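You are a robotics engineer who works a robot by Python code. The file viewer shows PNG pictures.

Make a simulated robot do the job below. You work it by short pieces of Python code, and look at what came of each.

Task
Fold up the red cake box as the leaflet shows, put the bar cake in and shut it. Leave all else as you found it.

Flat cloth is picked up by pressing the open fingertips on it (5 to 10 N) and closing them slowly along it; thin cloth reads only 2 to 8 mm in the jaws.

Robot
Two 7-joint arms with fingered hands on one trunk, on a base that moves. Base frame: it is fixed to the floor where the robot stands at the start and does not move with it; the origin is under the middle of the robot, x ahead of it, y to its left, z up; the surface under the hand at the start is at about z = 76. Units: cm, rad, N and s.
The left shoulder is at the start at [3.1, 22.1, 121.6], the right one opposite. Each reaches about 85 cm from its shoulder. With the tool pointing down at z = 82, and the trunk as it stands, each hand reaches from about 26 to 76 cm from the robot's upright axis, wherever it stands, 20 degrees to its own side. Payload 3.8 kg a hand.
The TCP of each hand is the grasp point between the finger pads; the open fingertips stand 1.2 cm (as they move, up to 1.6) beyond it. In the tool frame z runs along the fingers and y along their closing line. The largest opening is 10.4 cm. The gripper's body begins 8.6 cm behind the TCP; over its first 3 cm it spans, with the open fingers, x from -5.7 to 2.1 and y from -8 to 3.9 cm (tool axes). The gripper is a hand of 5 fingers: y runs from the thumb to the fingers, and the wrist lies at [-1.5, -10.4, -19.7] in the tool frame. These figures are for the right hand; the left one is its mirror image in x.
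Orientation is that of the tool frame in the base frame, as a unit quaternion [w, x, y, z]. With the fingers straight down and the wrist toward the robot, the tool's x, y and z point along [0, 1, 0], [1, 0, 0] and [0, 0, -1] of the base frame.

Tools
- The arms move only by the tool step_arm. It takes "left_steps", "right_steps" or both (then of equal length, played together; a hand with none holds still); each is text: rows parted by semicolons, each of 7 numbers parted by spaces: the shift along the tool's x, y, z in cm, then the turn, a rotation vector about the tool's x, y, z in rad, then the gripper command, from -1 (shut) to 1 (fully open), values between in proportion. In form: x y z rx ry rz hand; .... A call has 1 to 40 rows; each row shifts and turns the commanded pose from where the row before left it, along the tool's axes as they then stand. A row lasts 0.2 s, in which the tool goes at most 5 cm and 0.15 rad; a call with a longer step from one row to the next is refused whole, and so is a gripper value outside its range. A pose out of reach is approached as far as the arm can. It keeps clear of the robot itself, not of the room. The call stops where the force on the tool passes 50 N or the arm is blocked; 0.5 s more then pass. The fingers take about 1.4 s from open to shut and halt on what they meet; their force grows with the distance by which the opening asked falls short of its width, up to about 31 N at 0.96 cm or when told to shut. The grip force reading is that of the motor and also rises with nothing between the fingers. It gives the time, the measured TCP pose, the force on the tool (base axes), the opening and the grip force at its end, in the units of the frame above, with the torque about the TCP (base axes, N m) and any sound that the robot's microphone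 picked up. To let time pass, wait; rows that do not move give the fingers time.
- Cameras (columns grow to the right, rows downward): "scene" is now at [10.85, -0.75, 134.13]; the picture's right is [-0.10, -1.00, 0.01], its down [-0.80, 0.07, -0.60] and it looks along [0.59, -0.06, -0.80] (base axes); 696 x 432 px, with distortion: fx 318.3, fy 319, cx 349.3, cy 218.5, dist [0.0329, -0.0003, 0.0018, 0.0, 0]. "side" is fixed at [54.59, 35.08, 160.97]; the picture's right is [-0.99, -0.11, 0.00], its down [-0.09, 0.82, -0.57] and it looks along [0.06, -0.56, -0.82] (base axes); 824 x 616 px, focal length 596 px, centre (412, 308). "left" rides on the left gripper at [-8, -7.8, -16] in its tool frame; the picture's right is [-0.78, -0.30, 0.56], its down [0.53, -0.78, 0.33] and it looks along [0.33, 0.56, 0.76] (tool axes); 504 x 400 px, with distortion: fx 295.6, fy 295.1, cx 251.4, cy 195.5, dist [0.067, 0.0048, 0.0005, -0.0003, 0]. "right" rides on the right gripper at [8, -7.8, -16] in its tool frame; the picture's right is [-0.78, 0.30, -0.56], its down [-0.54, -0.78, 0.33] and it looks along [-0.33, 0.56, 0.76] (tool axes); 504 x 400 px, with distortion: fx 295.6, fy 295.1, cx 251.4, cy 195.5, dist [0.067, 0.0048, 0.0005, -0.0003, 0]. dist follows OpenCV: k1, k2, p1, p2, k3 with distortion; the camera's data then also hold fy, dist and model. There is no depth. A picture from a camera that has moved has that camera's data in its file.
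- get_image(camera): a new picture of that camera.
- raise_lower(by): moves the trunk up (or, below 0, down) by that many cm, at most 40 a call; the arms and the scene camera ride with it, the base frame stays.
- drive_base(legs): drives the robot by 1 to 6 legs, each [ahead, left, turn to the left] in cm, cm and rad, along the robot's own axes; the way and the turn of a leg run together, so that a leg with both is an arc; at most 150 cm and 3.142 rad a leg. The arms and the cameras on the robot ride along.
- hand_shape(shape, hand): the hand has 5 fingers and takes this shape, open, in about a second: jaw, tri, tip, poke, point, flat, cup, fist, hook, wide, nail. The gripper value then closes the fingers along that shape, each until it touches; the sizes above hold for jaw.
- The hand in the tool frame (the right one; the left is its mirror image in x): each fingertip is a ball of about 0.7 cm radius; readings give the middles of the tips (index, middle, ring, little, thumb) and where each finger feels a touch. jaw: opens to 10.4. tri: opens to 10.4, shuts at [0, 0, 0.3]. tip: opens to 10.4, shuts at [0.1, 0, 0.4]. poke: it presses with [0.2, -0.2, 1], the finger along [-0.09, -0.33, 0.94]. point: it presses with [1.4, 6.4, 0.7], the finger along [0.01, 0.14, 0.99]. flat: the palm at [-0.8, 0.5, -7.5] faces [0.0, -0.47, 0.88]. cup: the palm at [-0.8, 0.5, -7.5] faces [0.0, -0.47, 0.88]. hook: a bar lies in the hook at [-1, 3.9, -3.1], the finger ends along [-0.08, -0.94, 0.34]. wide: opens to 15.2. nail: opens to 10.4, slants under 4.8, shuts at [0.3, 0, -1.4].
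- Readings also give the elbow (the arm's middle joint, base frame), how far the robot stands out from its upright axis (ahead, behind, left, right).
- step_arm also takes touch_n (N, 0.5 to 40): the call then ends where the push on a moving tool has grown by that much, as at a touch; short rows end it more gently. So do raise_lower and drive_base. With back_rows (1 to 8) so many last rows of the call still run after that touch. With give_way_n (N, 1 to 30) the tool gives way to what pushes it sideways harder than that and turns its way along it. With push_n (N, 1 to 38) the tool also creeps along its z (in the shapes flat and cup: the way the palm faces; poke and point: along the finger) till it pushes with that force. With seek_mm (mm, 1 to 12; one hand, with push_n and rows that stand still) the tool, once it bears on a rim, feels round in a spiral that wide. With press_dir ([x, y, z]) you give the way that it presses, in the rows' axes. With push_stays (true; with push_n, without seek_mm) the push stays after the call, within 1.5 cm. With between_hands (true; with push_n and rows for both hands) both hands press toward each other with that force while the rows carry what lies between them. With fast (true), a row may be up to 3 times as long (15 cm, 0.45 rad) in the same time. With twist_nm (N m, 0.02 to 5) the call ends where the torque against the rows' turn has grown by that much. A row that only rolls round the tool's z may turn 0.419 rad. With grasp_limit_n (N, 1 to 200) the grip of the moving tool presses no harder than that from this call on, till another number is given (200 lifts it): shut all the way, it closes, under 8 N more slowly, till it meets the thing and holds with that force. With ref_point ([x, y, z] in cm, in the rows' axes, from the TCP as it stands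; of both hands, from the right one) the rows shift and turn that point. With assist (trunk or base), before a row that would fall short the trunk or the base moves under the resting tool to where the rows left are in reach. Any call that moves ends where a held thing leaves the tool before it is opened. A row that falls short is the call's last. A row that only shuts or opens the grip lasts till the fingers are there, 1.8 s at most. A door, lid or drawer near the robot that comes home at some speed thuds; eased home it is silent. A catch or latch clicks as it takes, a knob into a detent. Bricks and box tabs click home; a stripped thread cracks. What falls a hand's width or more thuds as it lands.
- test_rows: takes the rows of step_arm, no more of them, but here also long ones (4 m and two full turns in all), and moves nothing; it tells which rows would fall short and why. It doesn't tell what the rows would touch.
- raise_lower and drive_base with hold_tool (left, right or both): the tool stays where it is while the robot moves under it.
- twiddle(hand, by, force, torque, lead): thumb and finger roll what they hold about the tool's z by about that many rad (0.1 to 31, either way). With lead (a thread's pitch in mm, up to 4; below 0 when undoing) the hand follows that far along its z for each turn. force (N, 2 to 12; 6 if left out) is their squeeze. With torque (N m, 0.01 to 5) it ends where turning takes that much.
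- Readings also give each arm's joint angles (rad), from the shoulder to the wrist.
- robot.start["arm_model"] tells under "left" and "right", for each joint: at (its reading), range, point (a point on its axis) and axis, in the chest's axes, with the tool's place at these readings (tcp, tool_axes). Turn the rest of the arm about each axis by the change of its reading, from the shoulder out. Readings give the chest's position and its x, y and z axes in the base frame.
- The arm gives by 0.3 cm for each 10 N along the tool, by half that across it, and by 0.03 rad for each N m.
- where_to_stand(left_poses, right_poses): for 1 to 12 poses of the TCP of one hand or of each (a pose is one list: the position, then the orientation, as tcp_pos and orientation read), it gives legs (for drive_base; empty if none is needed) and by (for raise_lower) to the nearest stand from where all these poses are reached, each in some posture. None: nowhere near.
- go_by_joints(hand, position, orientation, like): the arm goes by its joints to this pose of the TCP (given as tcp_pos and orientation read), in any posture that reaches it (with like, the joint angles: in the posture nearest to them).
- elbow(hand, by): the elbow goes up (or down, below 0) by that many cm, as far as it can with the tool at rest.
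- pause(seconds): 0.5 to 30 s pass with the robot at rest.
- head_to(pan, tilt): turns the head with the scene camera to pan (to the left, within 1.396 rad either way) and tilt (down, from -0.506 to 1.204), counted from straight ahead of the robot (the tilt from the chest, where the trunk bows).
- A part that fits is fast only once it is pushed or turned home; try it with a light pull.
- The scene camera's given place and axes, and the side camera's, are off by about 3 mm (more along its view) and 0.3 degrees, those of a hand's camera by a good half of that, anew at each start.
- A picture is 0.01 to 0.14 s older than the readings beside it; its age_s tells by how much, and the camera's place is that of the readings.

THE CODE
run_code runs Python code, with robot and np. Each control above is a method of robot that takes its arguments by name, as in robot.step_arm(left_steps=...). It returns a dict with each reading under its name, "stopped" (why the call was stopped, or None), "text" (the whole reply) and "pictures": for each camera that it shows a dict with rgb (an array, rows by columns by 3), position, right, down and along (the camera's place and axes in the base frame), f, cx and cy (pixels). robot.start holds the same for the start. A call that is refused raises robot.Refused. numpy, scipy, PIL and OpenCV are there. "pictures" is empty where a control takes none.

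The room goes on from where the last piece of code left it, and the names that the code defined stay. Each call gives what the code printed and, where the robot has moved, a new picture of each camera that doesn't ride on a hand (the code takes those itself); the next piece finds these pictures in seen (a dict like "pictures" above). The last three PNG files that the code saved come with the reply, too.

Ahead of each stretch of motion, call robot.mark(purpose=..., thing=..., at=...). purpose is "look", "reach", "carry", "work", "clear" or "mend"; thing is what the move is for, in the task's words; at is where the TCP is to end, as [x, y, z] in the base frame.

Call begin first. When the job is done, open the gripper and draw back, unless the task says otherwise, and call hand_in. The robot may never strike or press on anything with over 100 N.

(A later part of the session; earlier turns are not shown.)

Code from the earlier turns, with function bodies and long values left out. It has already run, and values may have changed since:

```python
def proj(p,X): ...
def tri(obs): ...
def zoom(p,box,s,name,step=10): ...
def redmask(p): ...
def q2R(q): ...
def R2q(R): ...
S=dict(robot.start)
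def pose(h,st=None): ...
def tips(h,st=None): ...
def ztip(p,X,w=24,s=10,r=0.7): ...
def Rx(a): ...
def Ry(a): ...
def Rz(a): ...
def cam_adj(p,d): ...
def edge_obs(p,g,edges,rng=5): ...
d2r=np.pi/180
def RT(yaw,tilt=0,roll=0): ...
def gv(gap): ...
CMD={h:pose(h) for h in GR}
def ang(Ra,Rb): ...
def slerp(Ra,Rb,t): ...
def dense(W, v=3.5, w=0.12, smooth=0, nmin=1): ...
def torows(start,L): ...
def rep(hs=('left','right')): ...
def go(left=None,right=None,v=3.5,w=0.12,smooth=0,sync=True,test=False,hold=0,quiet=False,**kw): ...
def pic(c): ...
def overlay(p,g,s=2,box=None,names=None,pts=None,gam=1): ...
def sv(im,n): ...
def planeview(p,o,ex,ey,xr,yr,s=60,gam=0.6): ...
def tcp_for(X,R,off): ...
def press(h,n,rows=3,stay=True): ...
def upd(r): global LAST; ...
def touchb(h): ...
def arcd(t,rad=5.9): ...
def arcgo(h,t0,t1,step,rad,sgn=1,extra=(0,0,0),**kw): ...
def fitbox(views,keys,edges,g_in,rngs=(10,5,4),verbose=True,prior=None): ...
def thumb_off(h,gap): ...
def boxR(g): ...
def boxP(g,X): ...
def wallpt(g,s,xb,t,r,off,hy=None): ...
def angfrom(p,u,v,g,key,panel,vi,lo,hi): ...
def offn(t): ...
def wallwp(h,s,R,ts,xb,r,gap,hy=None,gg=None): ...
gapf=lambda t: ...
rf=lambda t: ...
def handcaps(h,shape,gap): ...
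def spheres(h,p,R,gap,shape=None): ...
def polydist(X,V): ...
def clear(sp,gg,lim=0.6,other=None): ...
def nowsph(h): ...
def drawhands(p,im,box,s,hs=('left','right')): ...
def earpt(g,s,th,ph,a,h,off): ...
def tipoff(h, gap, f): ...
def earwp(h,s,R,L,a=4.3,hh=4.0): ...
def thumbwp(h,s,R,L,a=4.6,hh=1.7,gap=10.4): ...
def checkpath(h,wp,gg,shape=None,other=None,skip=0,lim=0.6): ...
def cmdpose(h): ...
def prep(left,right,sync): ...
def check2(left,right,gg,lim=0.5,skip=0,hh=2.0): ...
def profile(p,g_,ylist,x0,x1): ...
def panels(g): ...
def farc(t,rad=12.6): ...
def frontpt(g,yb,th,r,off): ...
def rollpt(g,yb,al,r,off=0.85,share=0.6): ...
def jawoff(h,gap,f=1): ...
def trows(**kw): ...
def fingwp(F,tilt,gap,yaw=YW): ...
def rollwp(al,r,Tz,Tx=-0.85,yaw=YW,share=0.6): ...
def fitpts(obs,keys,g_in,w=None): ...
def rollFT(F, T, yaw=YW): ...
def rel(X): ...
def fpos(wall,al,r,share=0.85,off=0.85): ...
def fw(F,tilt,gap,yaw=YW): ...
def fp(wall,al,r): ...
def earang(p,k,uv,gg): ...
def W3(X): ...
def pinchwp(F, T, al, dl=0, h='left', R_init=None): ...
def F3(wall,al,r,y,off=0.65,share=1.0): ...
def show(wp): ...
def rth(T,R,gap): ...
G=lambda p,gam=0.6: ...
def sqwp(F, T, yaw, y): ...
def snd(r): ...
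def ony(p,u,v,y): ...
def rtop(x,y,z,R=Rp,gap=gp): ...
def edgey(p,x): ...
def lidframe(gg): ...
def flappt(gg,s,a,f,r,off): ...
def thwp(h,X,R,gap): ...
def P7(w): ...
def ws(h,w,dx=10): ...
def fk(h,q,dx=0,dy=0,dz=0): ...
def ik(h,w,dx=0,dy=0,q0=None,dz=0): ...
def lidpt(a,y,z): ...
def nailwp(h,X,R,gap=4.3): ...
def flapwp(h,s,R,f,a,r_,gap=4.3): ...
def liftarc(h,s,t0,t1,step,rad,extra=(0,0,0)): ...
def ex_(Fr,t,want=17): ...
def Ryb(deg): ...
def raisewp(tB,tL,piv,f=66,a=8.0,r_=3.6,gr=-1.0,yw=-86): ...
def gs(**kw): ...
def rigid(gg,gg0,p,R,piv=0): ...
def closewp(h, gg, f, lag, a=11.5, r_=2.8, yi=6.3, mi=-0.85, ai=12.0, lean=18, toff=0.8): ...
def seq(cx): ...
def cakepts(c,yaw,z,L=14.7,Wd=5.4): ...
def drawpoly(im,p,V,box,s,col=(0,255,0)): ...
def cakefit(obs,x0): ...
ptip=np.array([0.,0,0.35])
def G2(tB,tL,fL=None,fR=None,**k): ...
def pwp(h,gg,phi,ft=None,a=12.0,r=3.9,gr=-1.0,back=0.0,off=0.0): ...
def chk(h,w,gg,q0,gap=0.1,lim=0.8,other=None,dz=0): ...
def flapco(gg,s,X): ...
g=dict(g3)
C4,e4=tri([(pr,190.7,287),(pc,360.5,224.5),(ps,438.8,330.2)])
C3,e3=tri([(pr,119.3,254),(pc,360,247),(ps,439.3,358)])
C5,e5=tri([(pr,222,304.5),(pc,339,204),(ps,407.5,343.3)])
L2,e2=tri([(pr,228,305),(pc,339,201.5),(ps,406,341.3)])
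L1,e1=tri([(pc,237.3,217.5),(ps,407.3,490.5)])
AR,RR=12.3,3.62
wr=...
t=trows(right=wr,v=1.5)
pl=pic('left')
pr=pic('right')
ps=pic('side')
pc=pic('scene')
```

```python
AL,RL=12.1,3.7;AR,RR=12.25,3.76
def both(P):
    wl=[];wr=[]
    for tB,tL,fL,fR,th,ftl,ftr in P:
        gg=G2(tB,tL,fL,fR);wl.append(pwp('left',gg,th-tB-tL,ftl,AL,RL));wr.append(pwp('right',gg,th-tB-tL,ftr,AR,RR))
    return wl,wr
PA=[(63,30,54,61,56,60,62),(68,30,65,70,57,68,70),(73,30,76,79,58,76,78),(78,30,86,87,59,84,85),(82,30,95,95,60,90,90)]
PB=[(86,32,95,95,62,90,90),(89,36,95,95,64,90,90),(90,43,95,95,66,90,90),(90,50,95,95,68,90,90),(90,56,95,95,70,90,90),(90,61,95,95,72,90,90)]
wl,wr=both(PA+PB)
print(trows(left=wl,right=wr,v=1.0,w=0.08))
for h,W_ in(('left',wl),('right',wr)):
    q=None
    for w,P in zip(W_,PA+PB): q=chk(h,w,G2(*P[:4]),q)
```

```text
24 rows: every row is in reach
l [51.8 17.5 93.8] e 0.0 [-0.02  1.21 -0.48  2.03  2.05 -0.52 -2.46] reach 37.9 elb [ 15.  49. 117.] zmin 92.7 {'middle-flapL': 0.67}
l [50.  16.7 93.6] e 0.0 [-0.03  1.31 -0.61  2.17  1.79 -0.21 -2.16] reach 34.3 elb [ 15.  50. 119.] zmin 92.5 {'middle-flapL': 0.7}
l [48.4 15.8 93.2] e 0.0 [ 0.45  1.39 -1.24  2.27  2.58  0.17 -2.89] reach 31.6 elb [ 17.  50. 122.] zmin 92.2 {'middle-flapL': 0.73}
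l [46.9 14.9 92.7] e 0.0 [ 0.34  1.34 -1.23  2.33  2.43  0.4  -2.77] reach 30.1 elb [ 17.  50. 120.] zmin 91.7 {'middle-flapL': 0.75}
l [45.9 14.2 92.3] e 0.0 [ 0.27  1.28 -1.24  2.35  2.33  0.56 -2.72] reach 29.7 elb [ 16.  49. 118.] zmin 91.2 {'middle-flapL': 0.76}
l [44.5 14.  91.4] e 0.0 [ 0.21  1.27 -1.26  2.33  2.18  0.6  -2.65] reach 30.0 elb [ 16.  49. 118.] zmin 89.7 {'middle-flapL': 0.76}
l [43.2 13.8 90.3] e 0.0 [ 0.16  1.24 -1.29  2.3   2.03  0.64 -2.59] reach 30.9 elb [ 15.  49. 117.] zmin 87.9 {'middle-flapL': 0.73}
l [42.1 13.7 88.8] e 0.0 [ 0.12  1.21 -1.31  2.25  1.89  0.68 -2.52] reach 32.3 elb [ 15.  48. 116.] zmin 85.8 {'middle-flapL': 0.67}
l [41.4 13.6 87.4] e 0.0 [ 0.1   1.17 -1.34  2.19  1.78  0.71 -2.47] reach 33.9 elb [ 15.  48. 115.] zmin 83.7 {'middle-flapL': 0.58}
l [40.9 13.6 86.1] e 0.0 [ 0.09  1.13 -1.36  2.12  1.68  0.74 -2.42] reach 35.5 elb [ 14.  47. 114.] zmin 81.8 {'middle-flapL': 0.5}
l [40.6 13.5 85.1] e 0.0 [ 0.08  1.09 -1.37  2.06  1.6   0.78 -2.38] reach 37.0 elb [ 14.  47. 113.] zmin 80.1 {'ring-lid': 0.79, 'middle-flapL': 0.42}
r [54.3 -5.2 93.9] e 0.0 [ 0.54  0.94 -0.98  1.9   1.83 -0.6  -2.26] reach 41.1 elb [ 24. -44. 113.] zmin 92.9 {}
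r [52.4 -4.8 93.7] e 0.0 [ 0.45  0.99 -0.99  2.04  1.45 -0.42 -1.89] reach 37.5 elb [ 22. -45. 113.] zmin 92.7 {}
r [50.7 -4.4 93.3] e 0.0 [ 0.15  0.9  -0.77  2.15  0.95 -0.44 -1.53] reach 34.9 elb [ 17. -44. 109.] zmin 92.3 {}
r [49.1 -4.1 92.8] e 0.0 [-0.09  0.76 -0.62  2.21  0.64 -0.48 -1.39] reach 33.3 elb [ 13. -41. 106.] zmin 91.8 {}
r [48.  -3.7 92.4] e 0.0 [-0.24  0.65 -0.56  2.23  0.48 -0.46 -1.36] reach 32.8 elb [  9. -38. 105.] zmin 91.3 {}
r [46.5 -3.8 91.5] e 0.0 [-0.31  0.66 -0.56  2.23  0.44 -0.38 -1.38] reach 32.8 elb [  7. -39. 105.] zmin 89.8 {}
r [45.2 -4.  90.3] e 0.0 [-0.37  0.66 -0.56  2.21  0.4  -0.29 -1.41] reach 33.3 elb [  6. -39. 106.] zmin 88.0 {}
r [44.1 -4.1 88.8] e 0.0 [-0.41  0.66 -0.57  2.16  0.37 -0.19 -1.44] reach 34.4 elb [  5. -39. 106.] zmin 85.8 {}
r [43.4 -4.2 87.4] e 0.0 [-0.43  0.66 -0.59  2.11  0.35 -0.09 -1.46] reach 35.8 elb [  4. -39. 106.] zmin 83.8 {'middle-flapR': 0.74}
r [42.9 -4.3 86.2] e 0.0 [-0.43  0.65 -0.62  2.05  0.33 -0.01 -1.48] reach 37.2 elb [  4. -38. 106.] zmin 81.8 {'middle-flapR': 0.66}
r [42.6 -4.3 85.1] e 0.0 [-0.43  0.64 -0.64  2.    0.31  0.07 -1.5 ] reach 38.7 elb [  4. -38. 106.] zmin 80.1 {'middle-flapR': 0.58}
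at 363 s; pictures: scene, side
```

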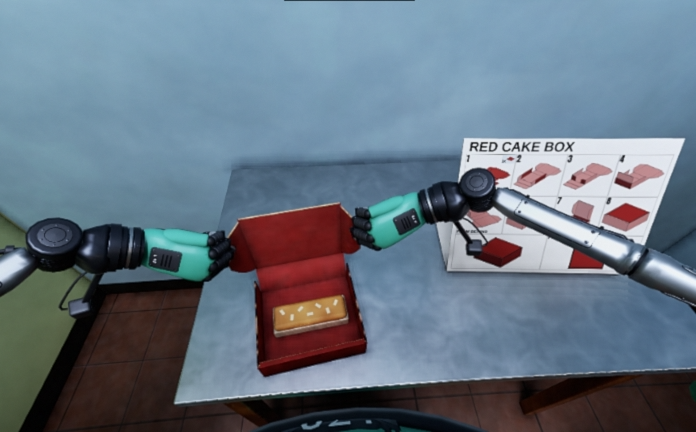

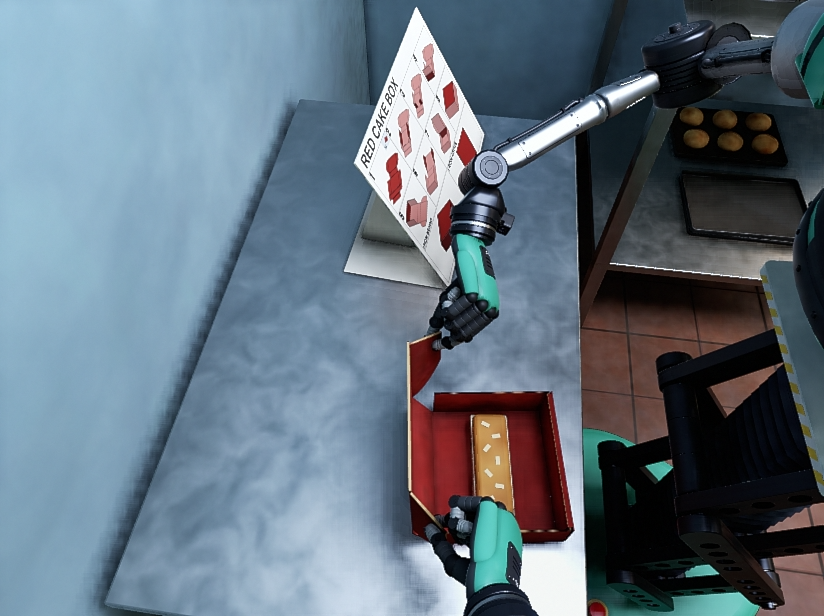

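```python
wl,wr=both(PA)
robot.mark(purpose='work',thing='red cake box lid',at=[float(x) for x in wl[-1][0]])
r=go(left=wl,right=wr,v=1.0,w=0.08,hold=2);touchb('left');touchb('right');print(S.get('left_mean force'),S.get('right_mean force'),S['left_elbow'])
g4=G2(82,30,92,92)
pl=pic('left');pr=pic('right');ps=pic('side');pc=pic('scene')
sv(overlay(pl,g4,2,gam=0.6),'/tmp/a.png');sv(overlay(pr,g4,2,gam=0.6),'/tmp/c.png')
sv(np.vstack([overlay(ps,g4,3,(350,290,620,580)),overlay(pc,g4,3,(170,200,440,400))]),'/tmp/b.png')
```

```text
t 366.1 stopped: None {'left_touch': [[-0.21, 0.09, 0.26], None, None, None, [0.0, -0.2, 0.31]], 'right_touch': [[0.19, 0.2, 0.29], None, None, None, [-0.06, -0.14, 0.32]]}
  left tcp [45.93, 14.26, 92.53] F [0.3, 3.6, 0.7] gap 0.02 11.1 thumb [46.17 15.01 92.36] index [46.24 13.82 92.23]
  right tcp [47.93, -3.6, 92.5] F [-0.3, -2.9, 0.7] gap 0.37 11.0 thumb [48.32 -4.24 92.23] index [48.01 -2.95 92.18]
   touch left 0 base [46.06 14.19 92.22] rel tip (tool) [-0.07 -0.38 -0.11]
   touch left 4 base [46.17 14.49 92.38] rel tip (tool) [-0.01  0.52 -0.06]
   touch right 0 base [48.06 -3.38 92.19] rel tip (tool) [-0.01 -0.44 -0.01]
   touch right 4 base [48.25 -3.7  92.39] rel tip (tool) [-0.14  0.54 -0.09]
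[-0.09, 3.8, 1.04] [0.41, -3.24, 0.31] [0.45, 39.74, 108.41]
at 366 s; pictures: scene, side, a.png, c.png, b.png
```

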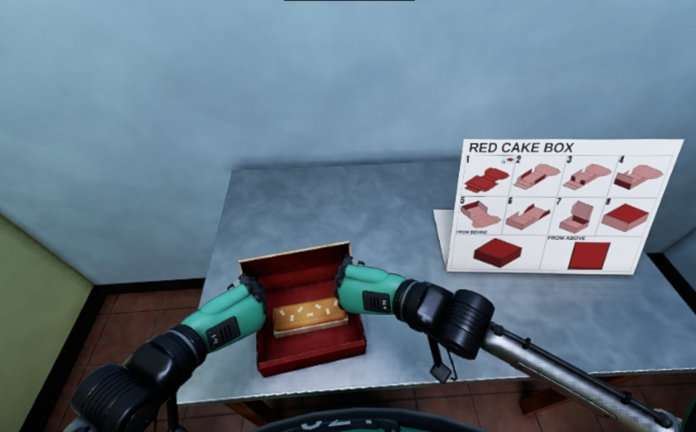

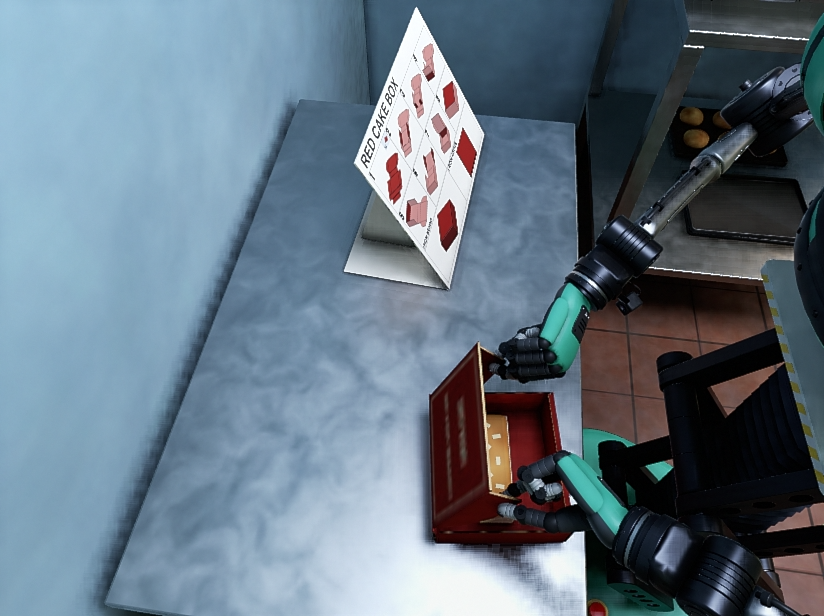

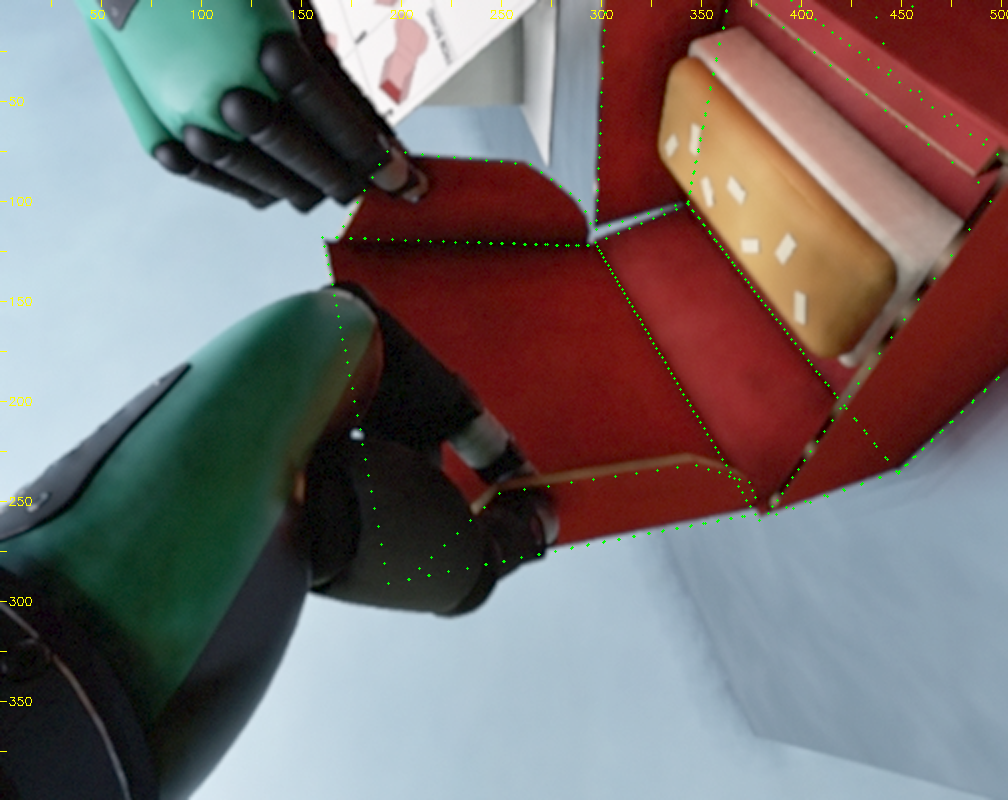

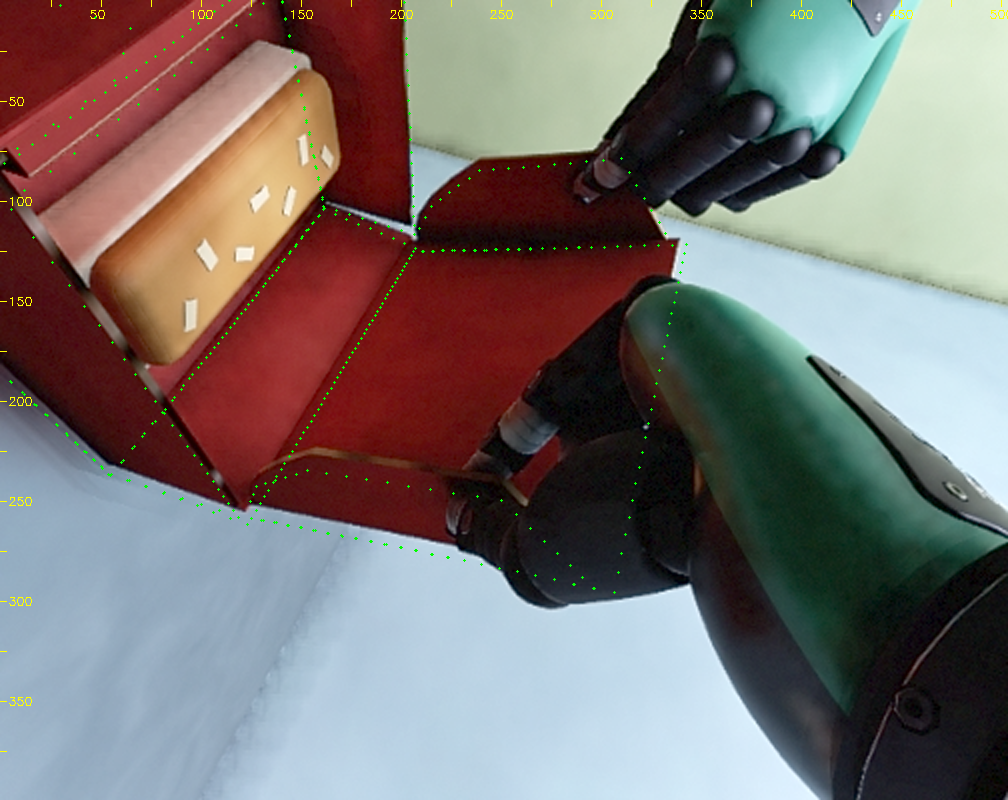

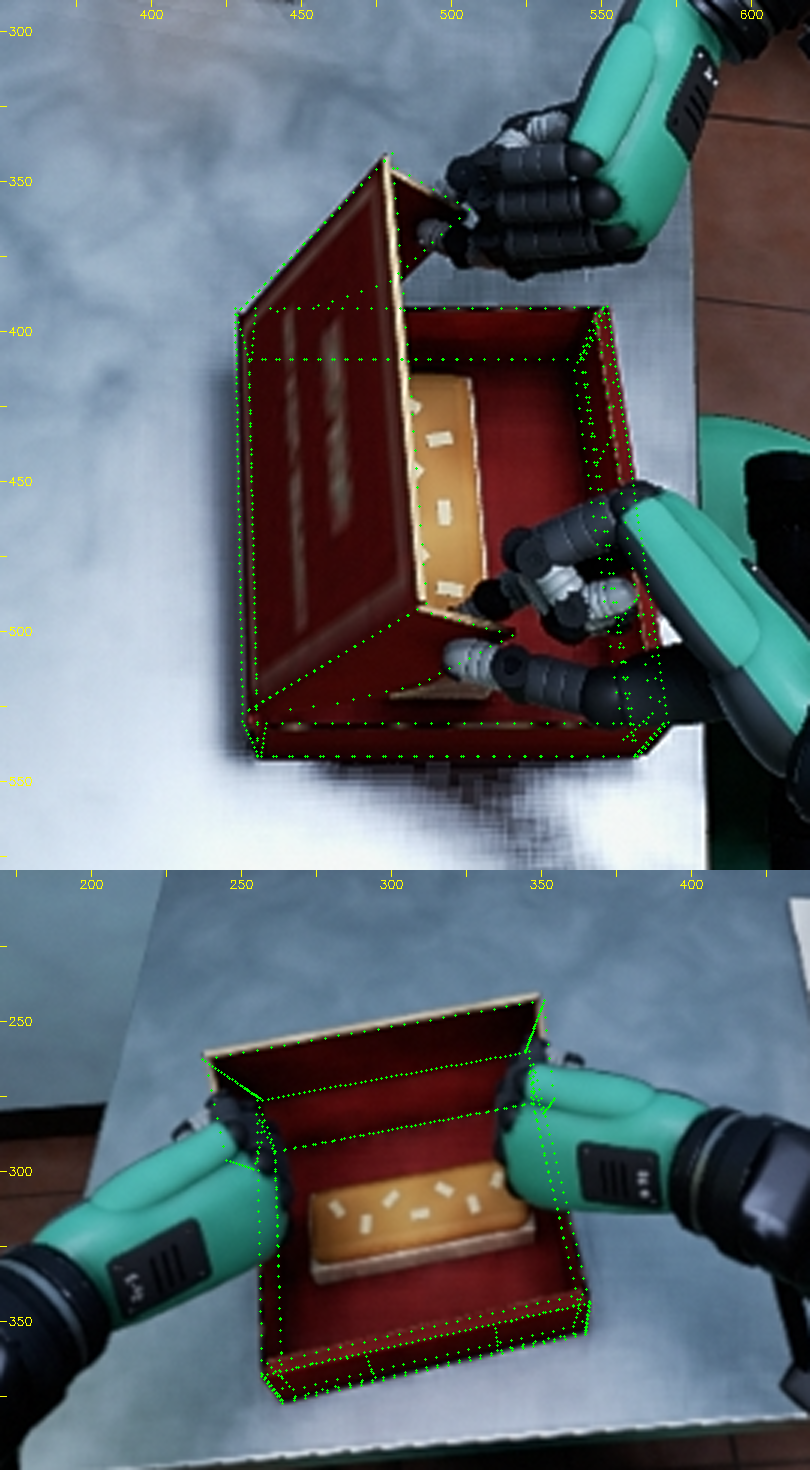

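```python
wl,wr=both(PB)
t=trows(left=wl,right=wr,v=1.0,w=0.08,sync=False);print(t)
if 'short' not in t:
    robot.mark(purpose='work',thing='red cake box lid',at=[float(x) for x in wl[-1][0]])
    r=go(left=wl,right=wr,v=1.0,w=0.08,hold=2,sync=False,touch_n=6);print(S.get('left_mean force'),S.get('right_mean force'),S['left_elbow'],S['right_elbow'])
    g4=G2(90,61,92,92)
    pl=pic('left');pr=pic('right');ps=pic('side');pc=pic('scene')
    sv(overlay(pl,g4,2,gam=0.6),'/tmp/a.png');sv(overlay(pr,g4,2,gam=0.6),'/tmp/c.png')
    sv(np.vstack([overlay(ps,g4,3,(380,320,650,580)),overlay(pc,g4,3,(170,240,440,420))]),'/tmp/b.png')
```

```text
12 rows: every row is in reach
t 370.3 stopped: None {'left_touch': [[-0.31, 0.1, 0.42], None, None, None, [0.06, -0.19, 0.28]], 'right_touch': [[0.21, 0.19, 0.29], None, None, None, [-0.05, -0.11, 0.28]]}
  left tcp [40.67, 13.64, 85.21] F [-2.0, 3.6, 1.2] gap 0.01 11.0 thumb [40.94 14.39 85.1 ] index [41.07 13.15 84.9 ]
  right tcp [42.54, -4.32, 85.17] F [0.6, -3.0, 0.0] gap 0.37 10.9 thumb [42.99 -4.95 84.97] index [42.7  -3.7  84.97]
[-1.17, 3.77, 1.59] [1.04, -2.24, -0.09] [-3.06, 37.04, 109.09] [4.02, -37.89, 105.97]
at 370 s; pictures: scene, side, a.png, c.png, b.png
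```

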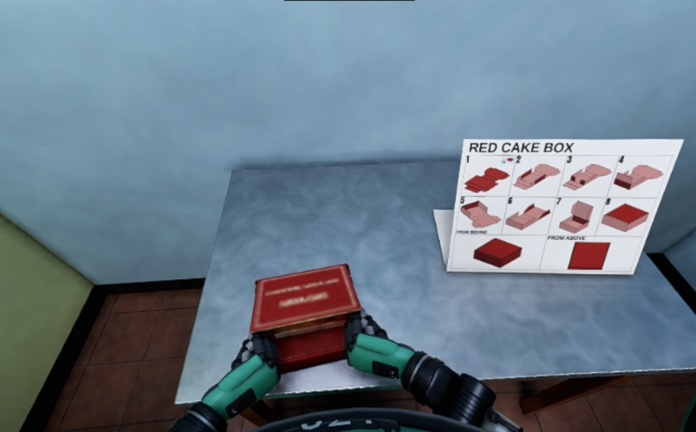

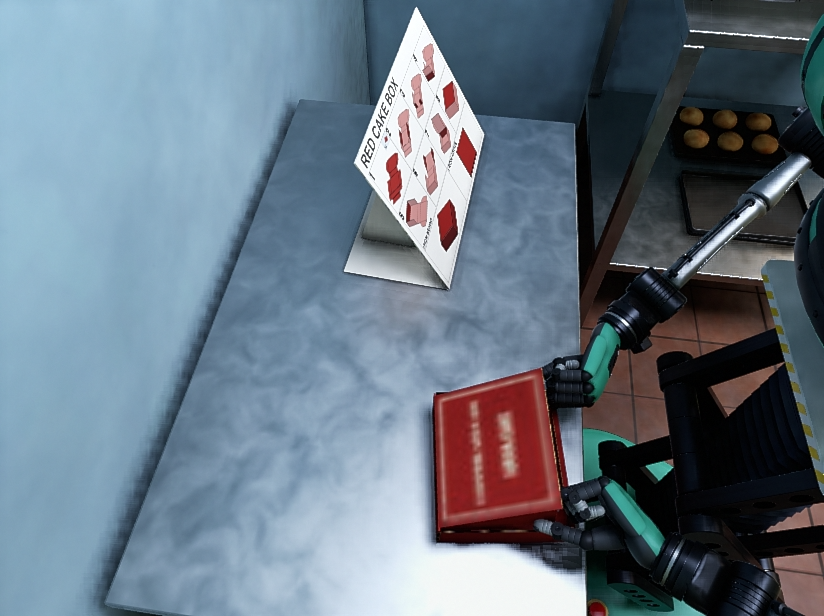

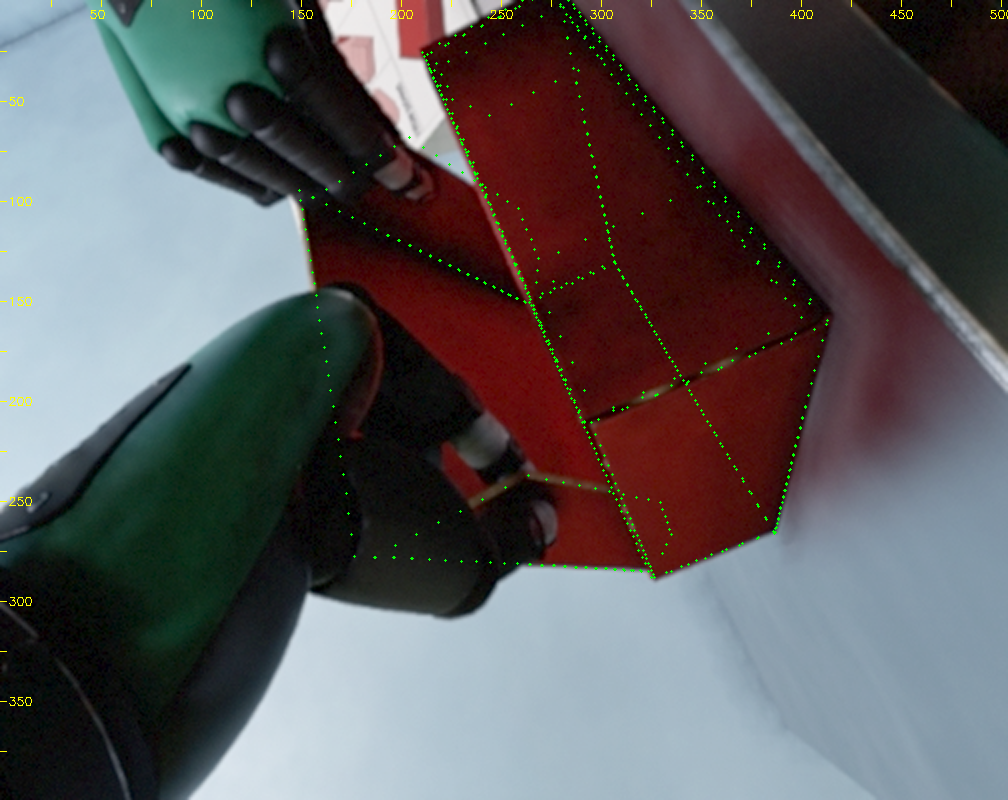

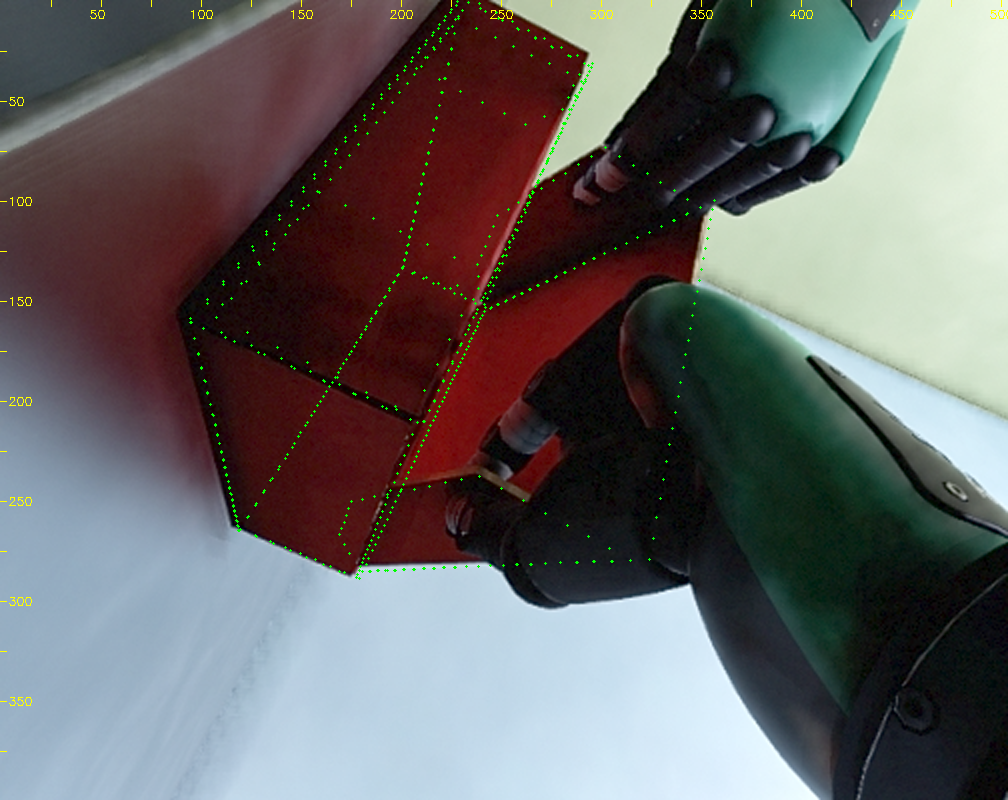

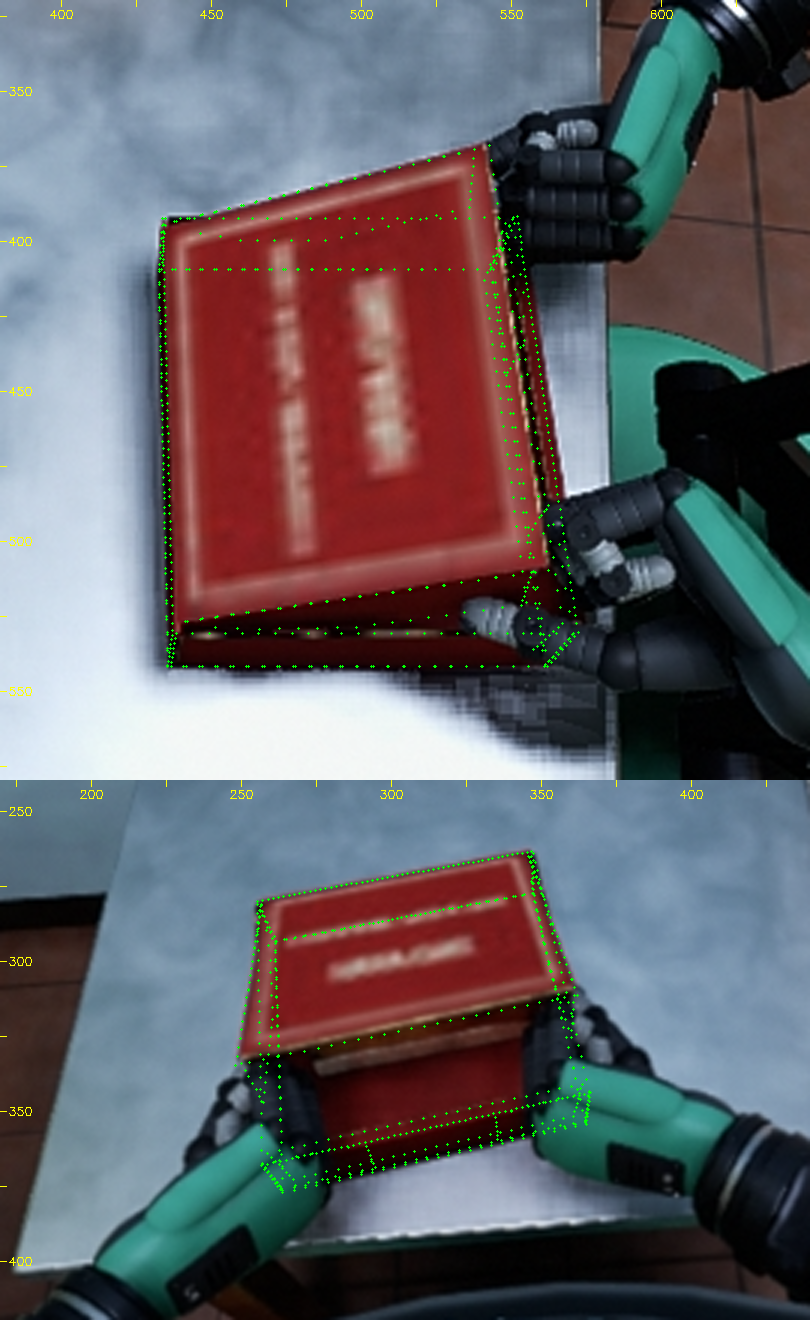

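```python
g=G2(90,61,90,90)
pL,RL_=CMD['left'];pR,RR_=CMD['right'];ey=boxR(g)[:,1];ex=boxR(g)[:,0]
def lidtop(tL,a,y=0,off=0.0,tB=90):
    ol,Rl=lidframe(G2(tB,tL));return ol+Rl@[a,y,-0.1-0.7-off]
def Rth(th,s=-1):
    z=boxR(g)@[np.sin(th*d2r),0,-np.cos(th*d2r)];y=-s*ey;return np.stack([np.cross(y,z),y,z],1)
Rp=Rth(25);AP=11.5
hov=lambda tL,off,gr=gv(0.3):(lidtop(tL,AP,0,off)-Rp@ptip,Rp,gr)
robot.mark(purpose='clear',thing='red cake box lid flap',at=[float(x) for x in pR-5.5*RR_[:,2]])
r=go(left=[(pL+0.55*ey,RL_,None)],right=[(pR-0.45*ey,RR_,None)],sync=False,v=0.3,hold=1);print(S.get('left_mean force'),S.get('right_mean force'))
pR,RR_=CMD['right']
r=go(right=[(None,None,gv(2.4))],sync=False,hold=1)
wr=[(pR-4.5*RR_[:,2],RR_,gv(2.4)),(pR-6.3*RR_[:,2]+[0,0,2.5]+1.0*ey,slerp(RR_,Rp,.15),gv(2.0)),(boxP(g,[-8.5,-5,93.0]),slerp(RR_,Rp,.55),gv(0.8)),(boxP(g,[-3.5,-1,92.5]),Rp,gv(0.3)),hov(61,0.6)]
print(trows(right=wr,v=2.2,smooth=1,sync=False));check2(None,wr,g,0.4,hh=4)
ps=pic('side');pr=pic('right');pl=pic('left')
sv(overlay(pl,g,2,gam=0.6),'/tmp/a.png');sv(overlay(pr,g,2,gam=0.6),'/tmp/c.png');sv(overlay(ps,g,3,(380,320,650,580)),'/tmp/b.png')
```

```text
t 371.1 stopped: None {'left_touch': [[-0.12, 0.26, 0.35], None, None, None, [-0.05, -0.07, 0.21]], 'right_touch': [[0.06, 0.23, 0.35], None, None, None, [0.08, -0.13, 0.22]]}
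  left tcp [40.65, 14.05, 85.33] F [-0.2, -0.6, 3.1] gap 0.0 10.9 thumb [40.73 14.64 85.28] index [41.1  13.51 85.05]
  right tcp [42.64, -4.7, 85.19] F [0.2, -0.8, 0.4] gap 0.36 10.0 thumb [42.92 -5.25 85.16] index [42.8  -4.08 84.99]
[-1.17, 3.77, 1.59] [1.04, -2.24, -0.09]
t 373.3 stopped: None {'left_touch': [[-0.11, 0.34, 0.43], None, None, None, [-0.04, 0.06, 0.16]]}
  left tcp [40.71, 14.15, 85.05] F [-0.7, -1.3, 2.2] gap 0.15 11.1 thumb [40.79 14.74 85.  ] index [41.15 13.49 84.9 ]
  right tcp [42.63, -4.86, 85.18] F [-0.4, -0.4, -0.8] gap 2.68 0.1 thumb [43.19 -6.84 85.15] index [42.75 -2.95 85.01]
14 rows: every row is in reach
at 373 s; pictures: scene, side, a.png, c.png, b.png
```

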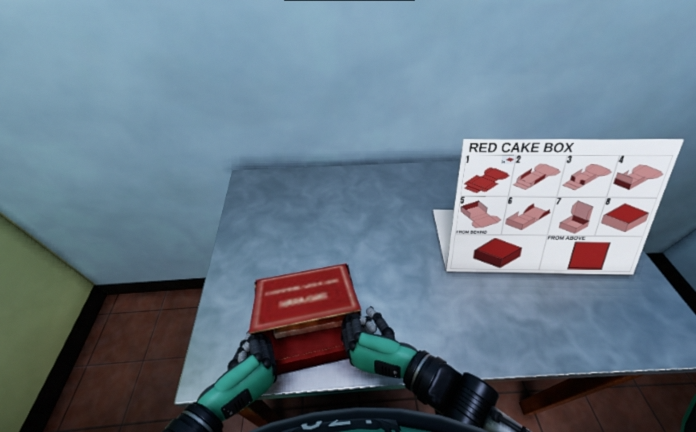

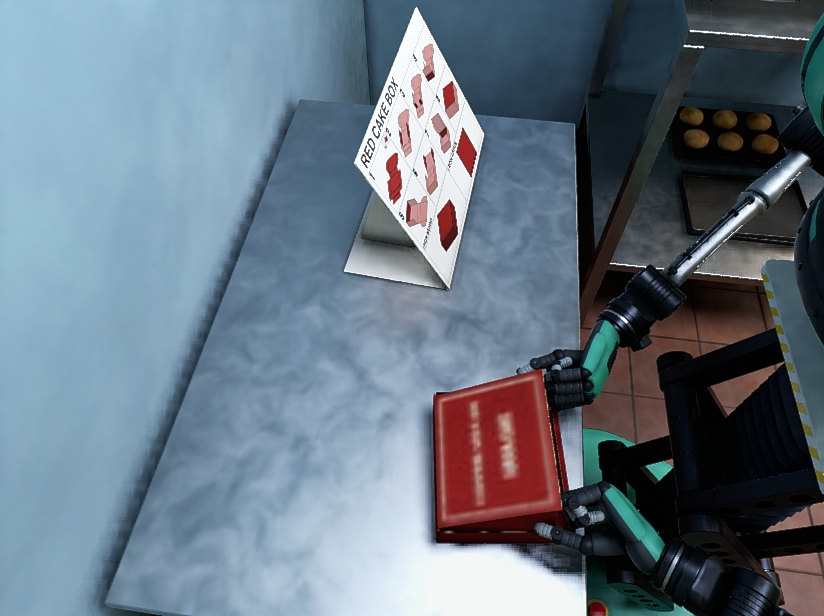

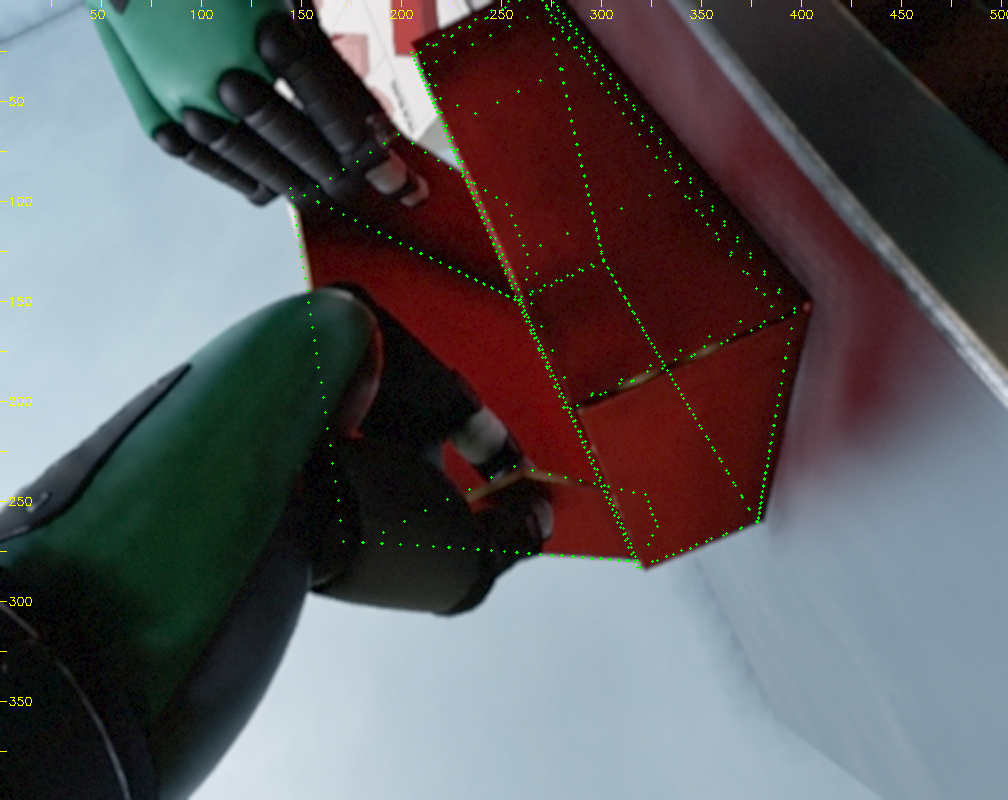

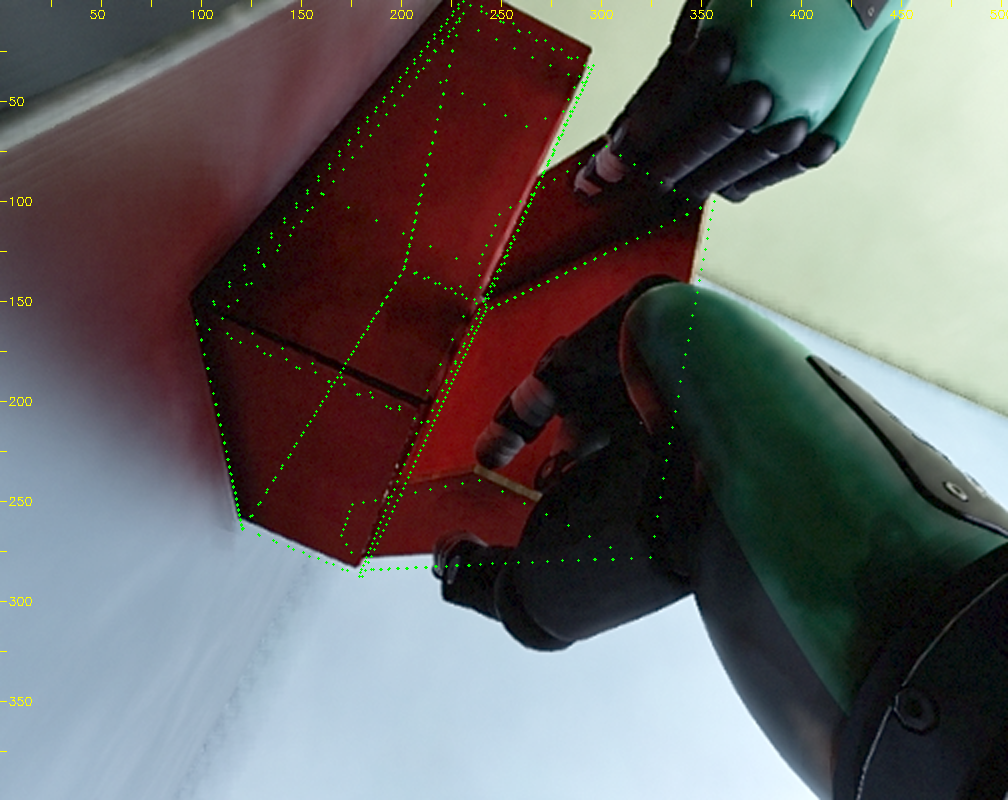

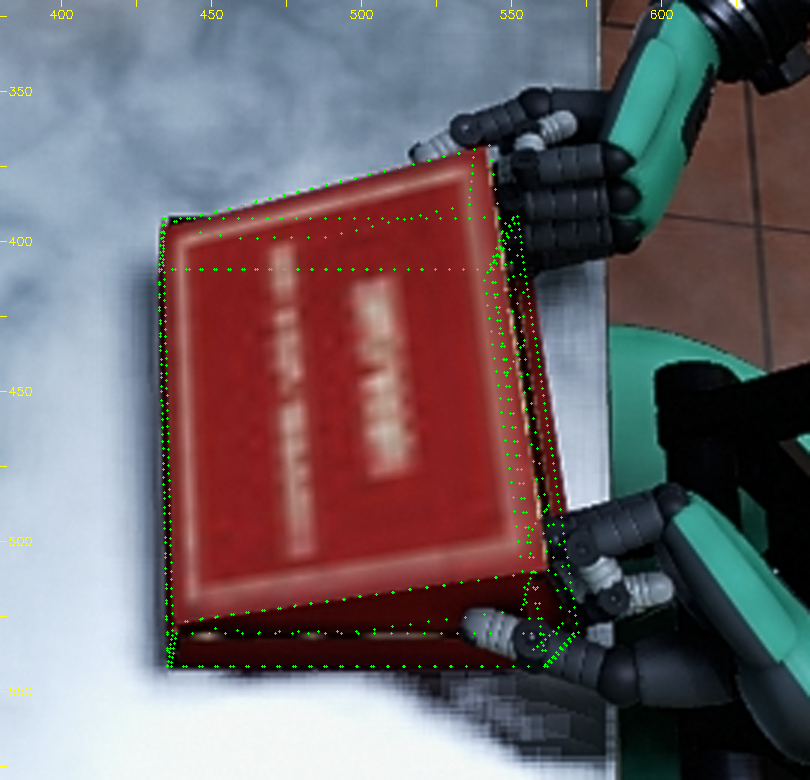

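```python
pc=pic('scene')
sv(overlay(pl,None,5,(250,120,430,300),gam=0.5),'/tmp/a.png');sv(overlay(pr,None,5,(80,120,260,300),gam=0.5),'/tmp/c.png');sv(overlay(pc,None,6,(230,290,390,400),gam=0.6),'/tmp/b.png')
```

```text
at 373 s; pictures: a.png, c.png, b.png
```

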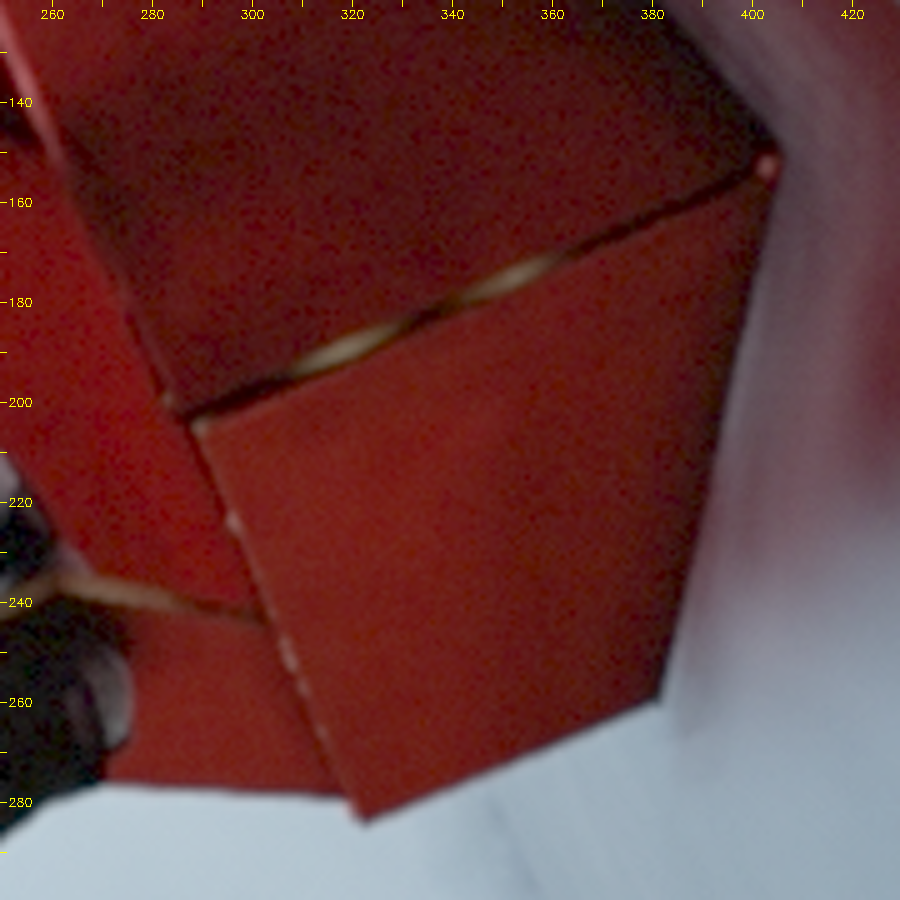

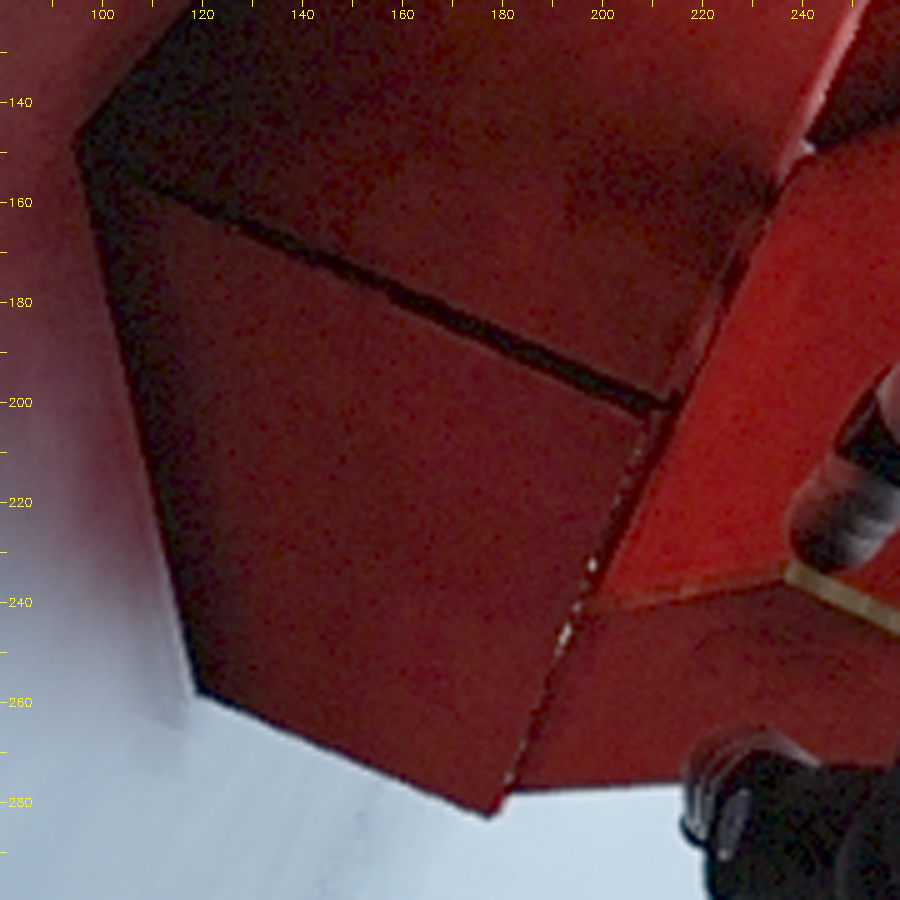

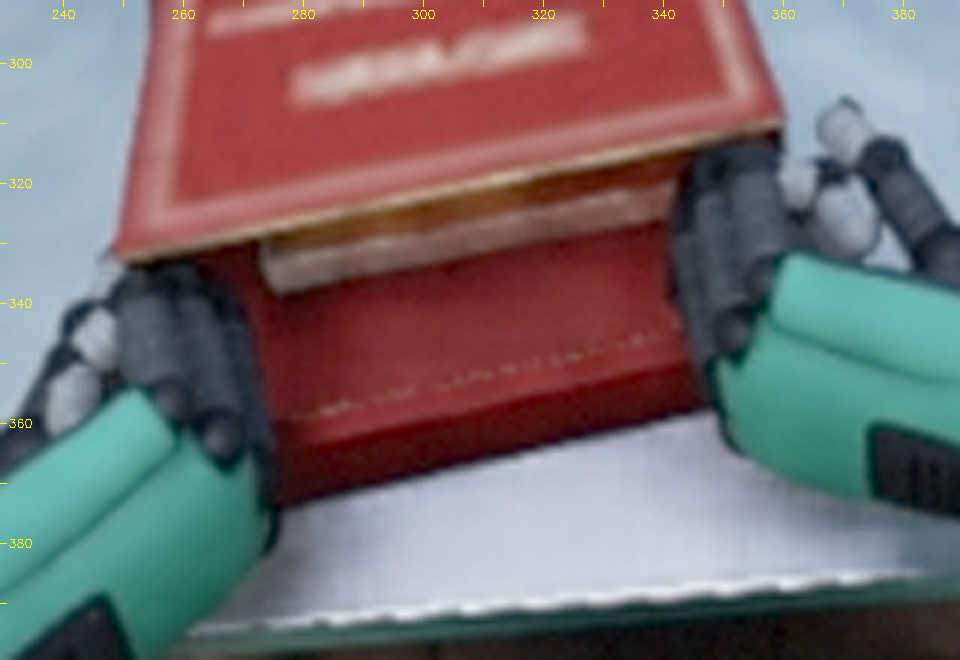

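```python
g['cy']+=0.22;g['cx']-=0.05
wr=[(pR-4.5*RR_[:,2],RR_,gv(2.4)),(pR-6.3*RR_[:,2]+[0,0,2.5]+1.0*ey,slerp(RR_,Rp,.15),gv(2.0)),(boxP(g,[-8.5,-5,93.0]),slerp(RR_,Rp,.55),gv(0.8)),(boxP(g,[-3.5,-1,92.5]),Rp,gv(0.3)),hov(61,0.45)]
robot.mark(purpose='reach',thing='red cake box lid',at=[float(x) for x in wr[-1][0]])
gs(right=wr,v=2.2,smooth=1,sync=False,hold=2);print(S.get('left_mean force'),S.get('right_mean force'))
pL,RL_=CMD['left']
robot.mark(purpose='clear',thing='red cake box lid flap',at=[float(x) for x in pL-6*RL_[:,2]])
r=go(left=[(None,None,gv(2.4))],sync=False,hold=1)
wl=[(pL-4.5*RL_[:,2],RL_,None),(pL-6.0*RL_[:,2]+[0,3.5,3.0],RL_,None)]
print(trows(left=wl,v=2.2,sync=False));check2(wl,None,g,0.4,hh=3)
ps=pic('side');pr=pic('right');pl=pic('left')
sv(overlay(pl,g,2,gam=0.6),'/tmp/a.png');sv(overlay(pr,g,2,gam=0.6),'/tmp/c.png');sv(overlay(ps,g,3,(380,320,650,580)),'/tmp/b.png')
```

```text
t 377.0 stopped: None {'left_touch': [[-0.05, 0.32, 0.42], None, None, None, [-0.09, -0.02, 0.25]]}
  left tcp [40.73, 14.17, 85.04] F [1.2, -1.6, 1.4] gap 0.22 10.8 thumb [40.81 14.76 84.99] index [41.17 13.51 84.89]
  right tcp [44.68, 5.52, 89.2] F [-0.7, 0.4, 0.0] gap 0.54 0.2 thumb [44.82  4.94 88.99] index [44.54  6.13 88.84]
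[-0.01, -1.18, 1.39] [-0.08, 0.13, -0.56]
t 379.1 stopped: None {}
  left tcp [40.74, 14.2, 85.01] F [0.1, 0.6, 0.4] gap 2.28 0.0 thumb [40.8  16.21 84.95] index [41.36 12.33 84.95]
  right tcp [44.68, 5.53, 89.19] F [-0.5, -0.4, 1.0] gap 0.3 0.0 thumb [44.95  4.69 88.92] index [44.61  6.44 88.83]
6 rows: every row is in reach
at 379 s; pictures: scene, side, a.png, c.png, b.png
```

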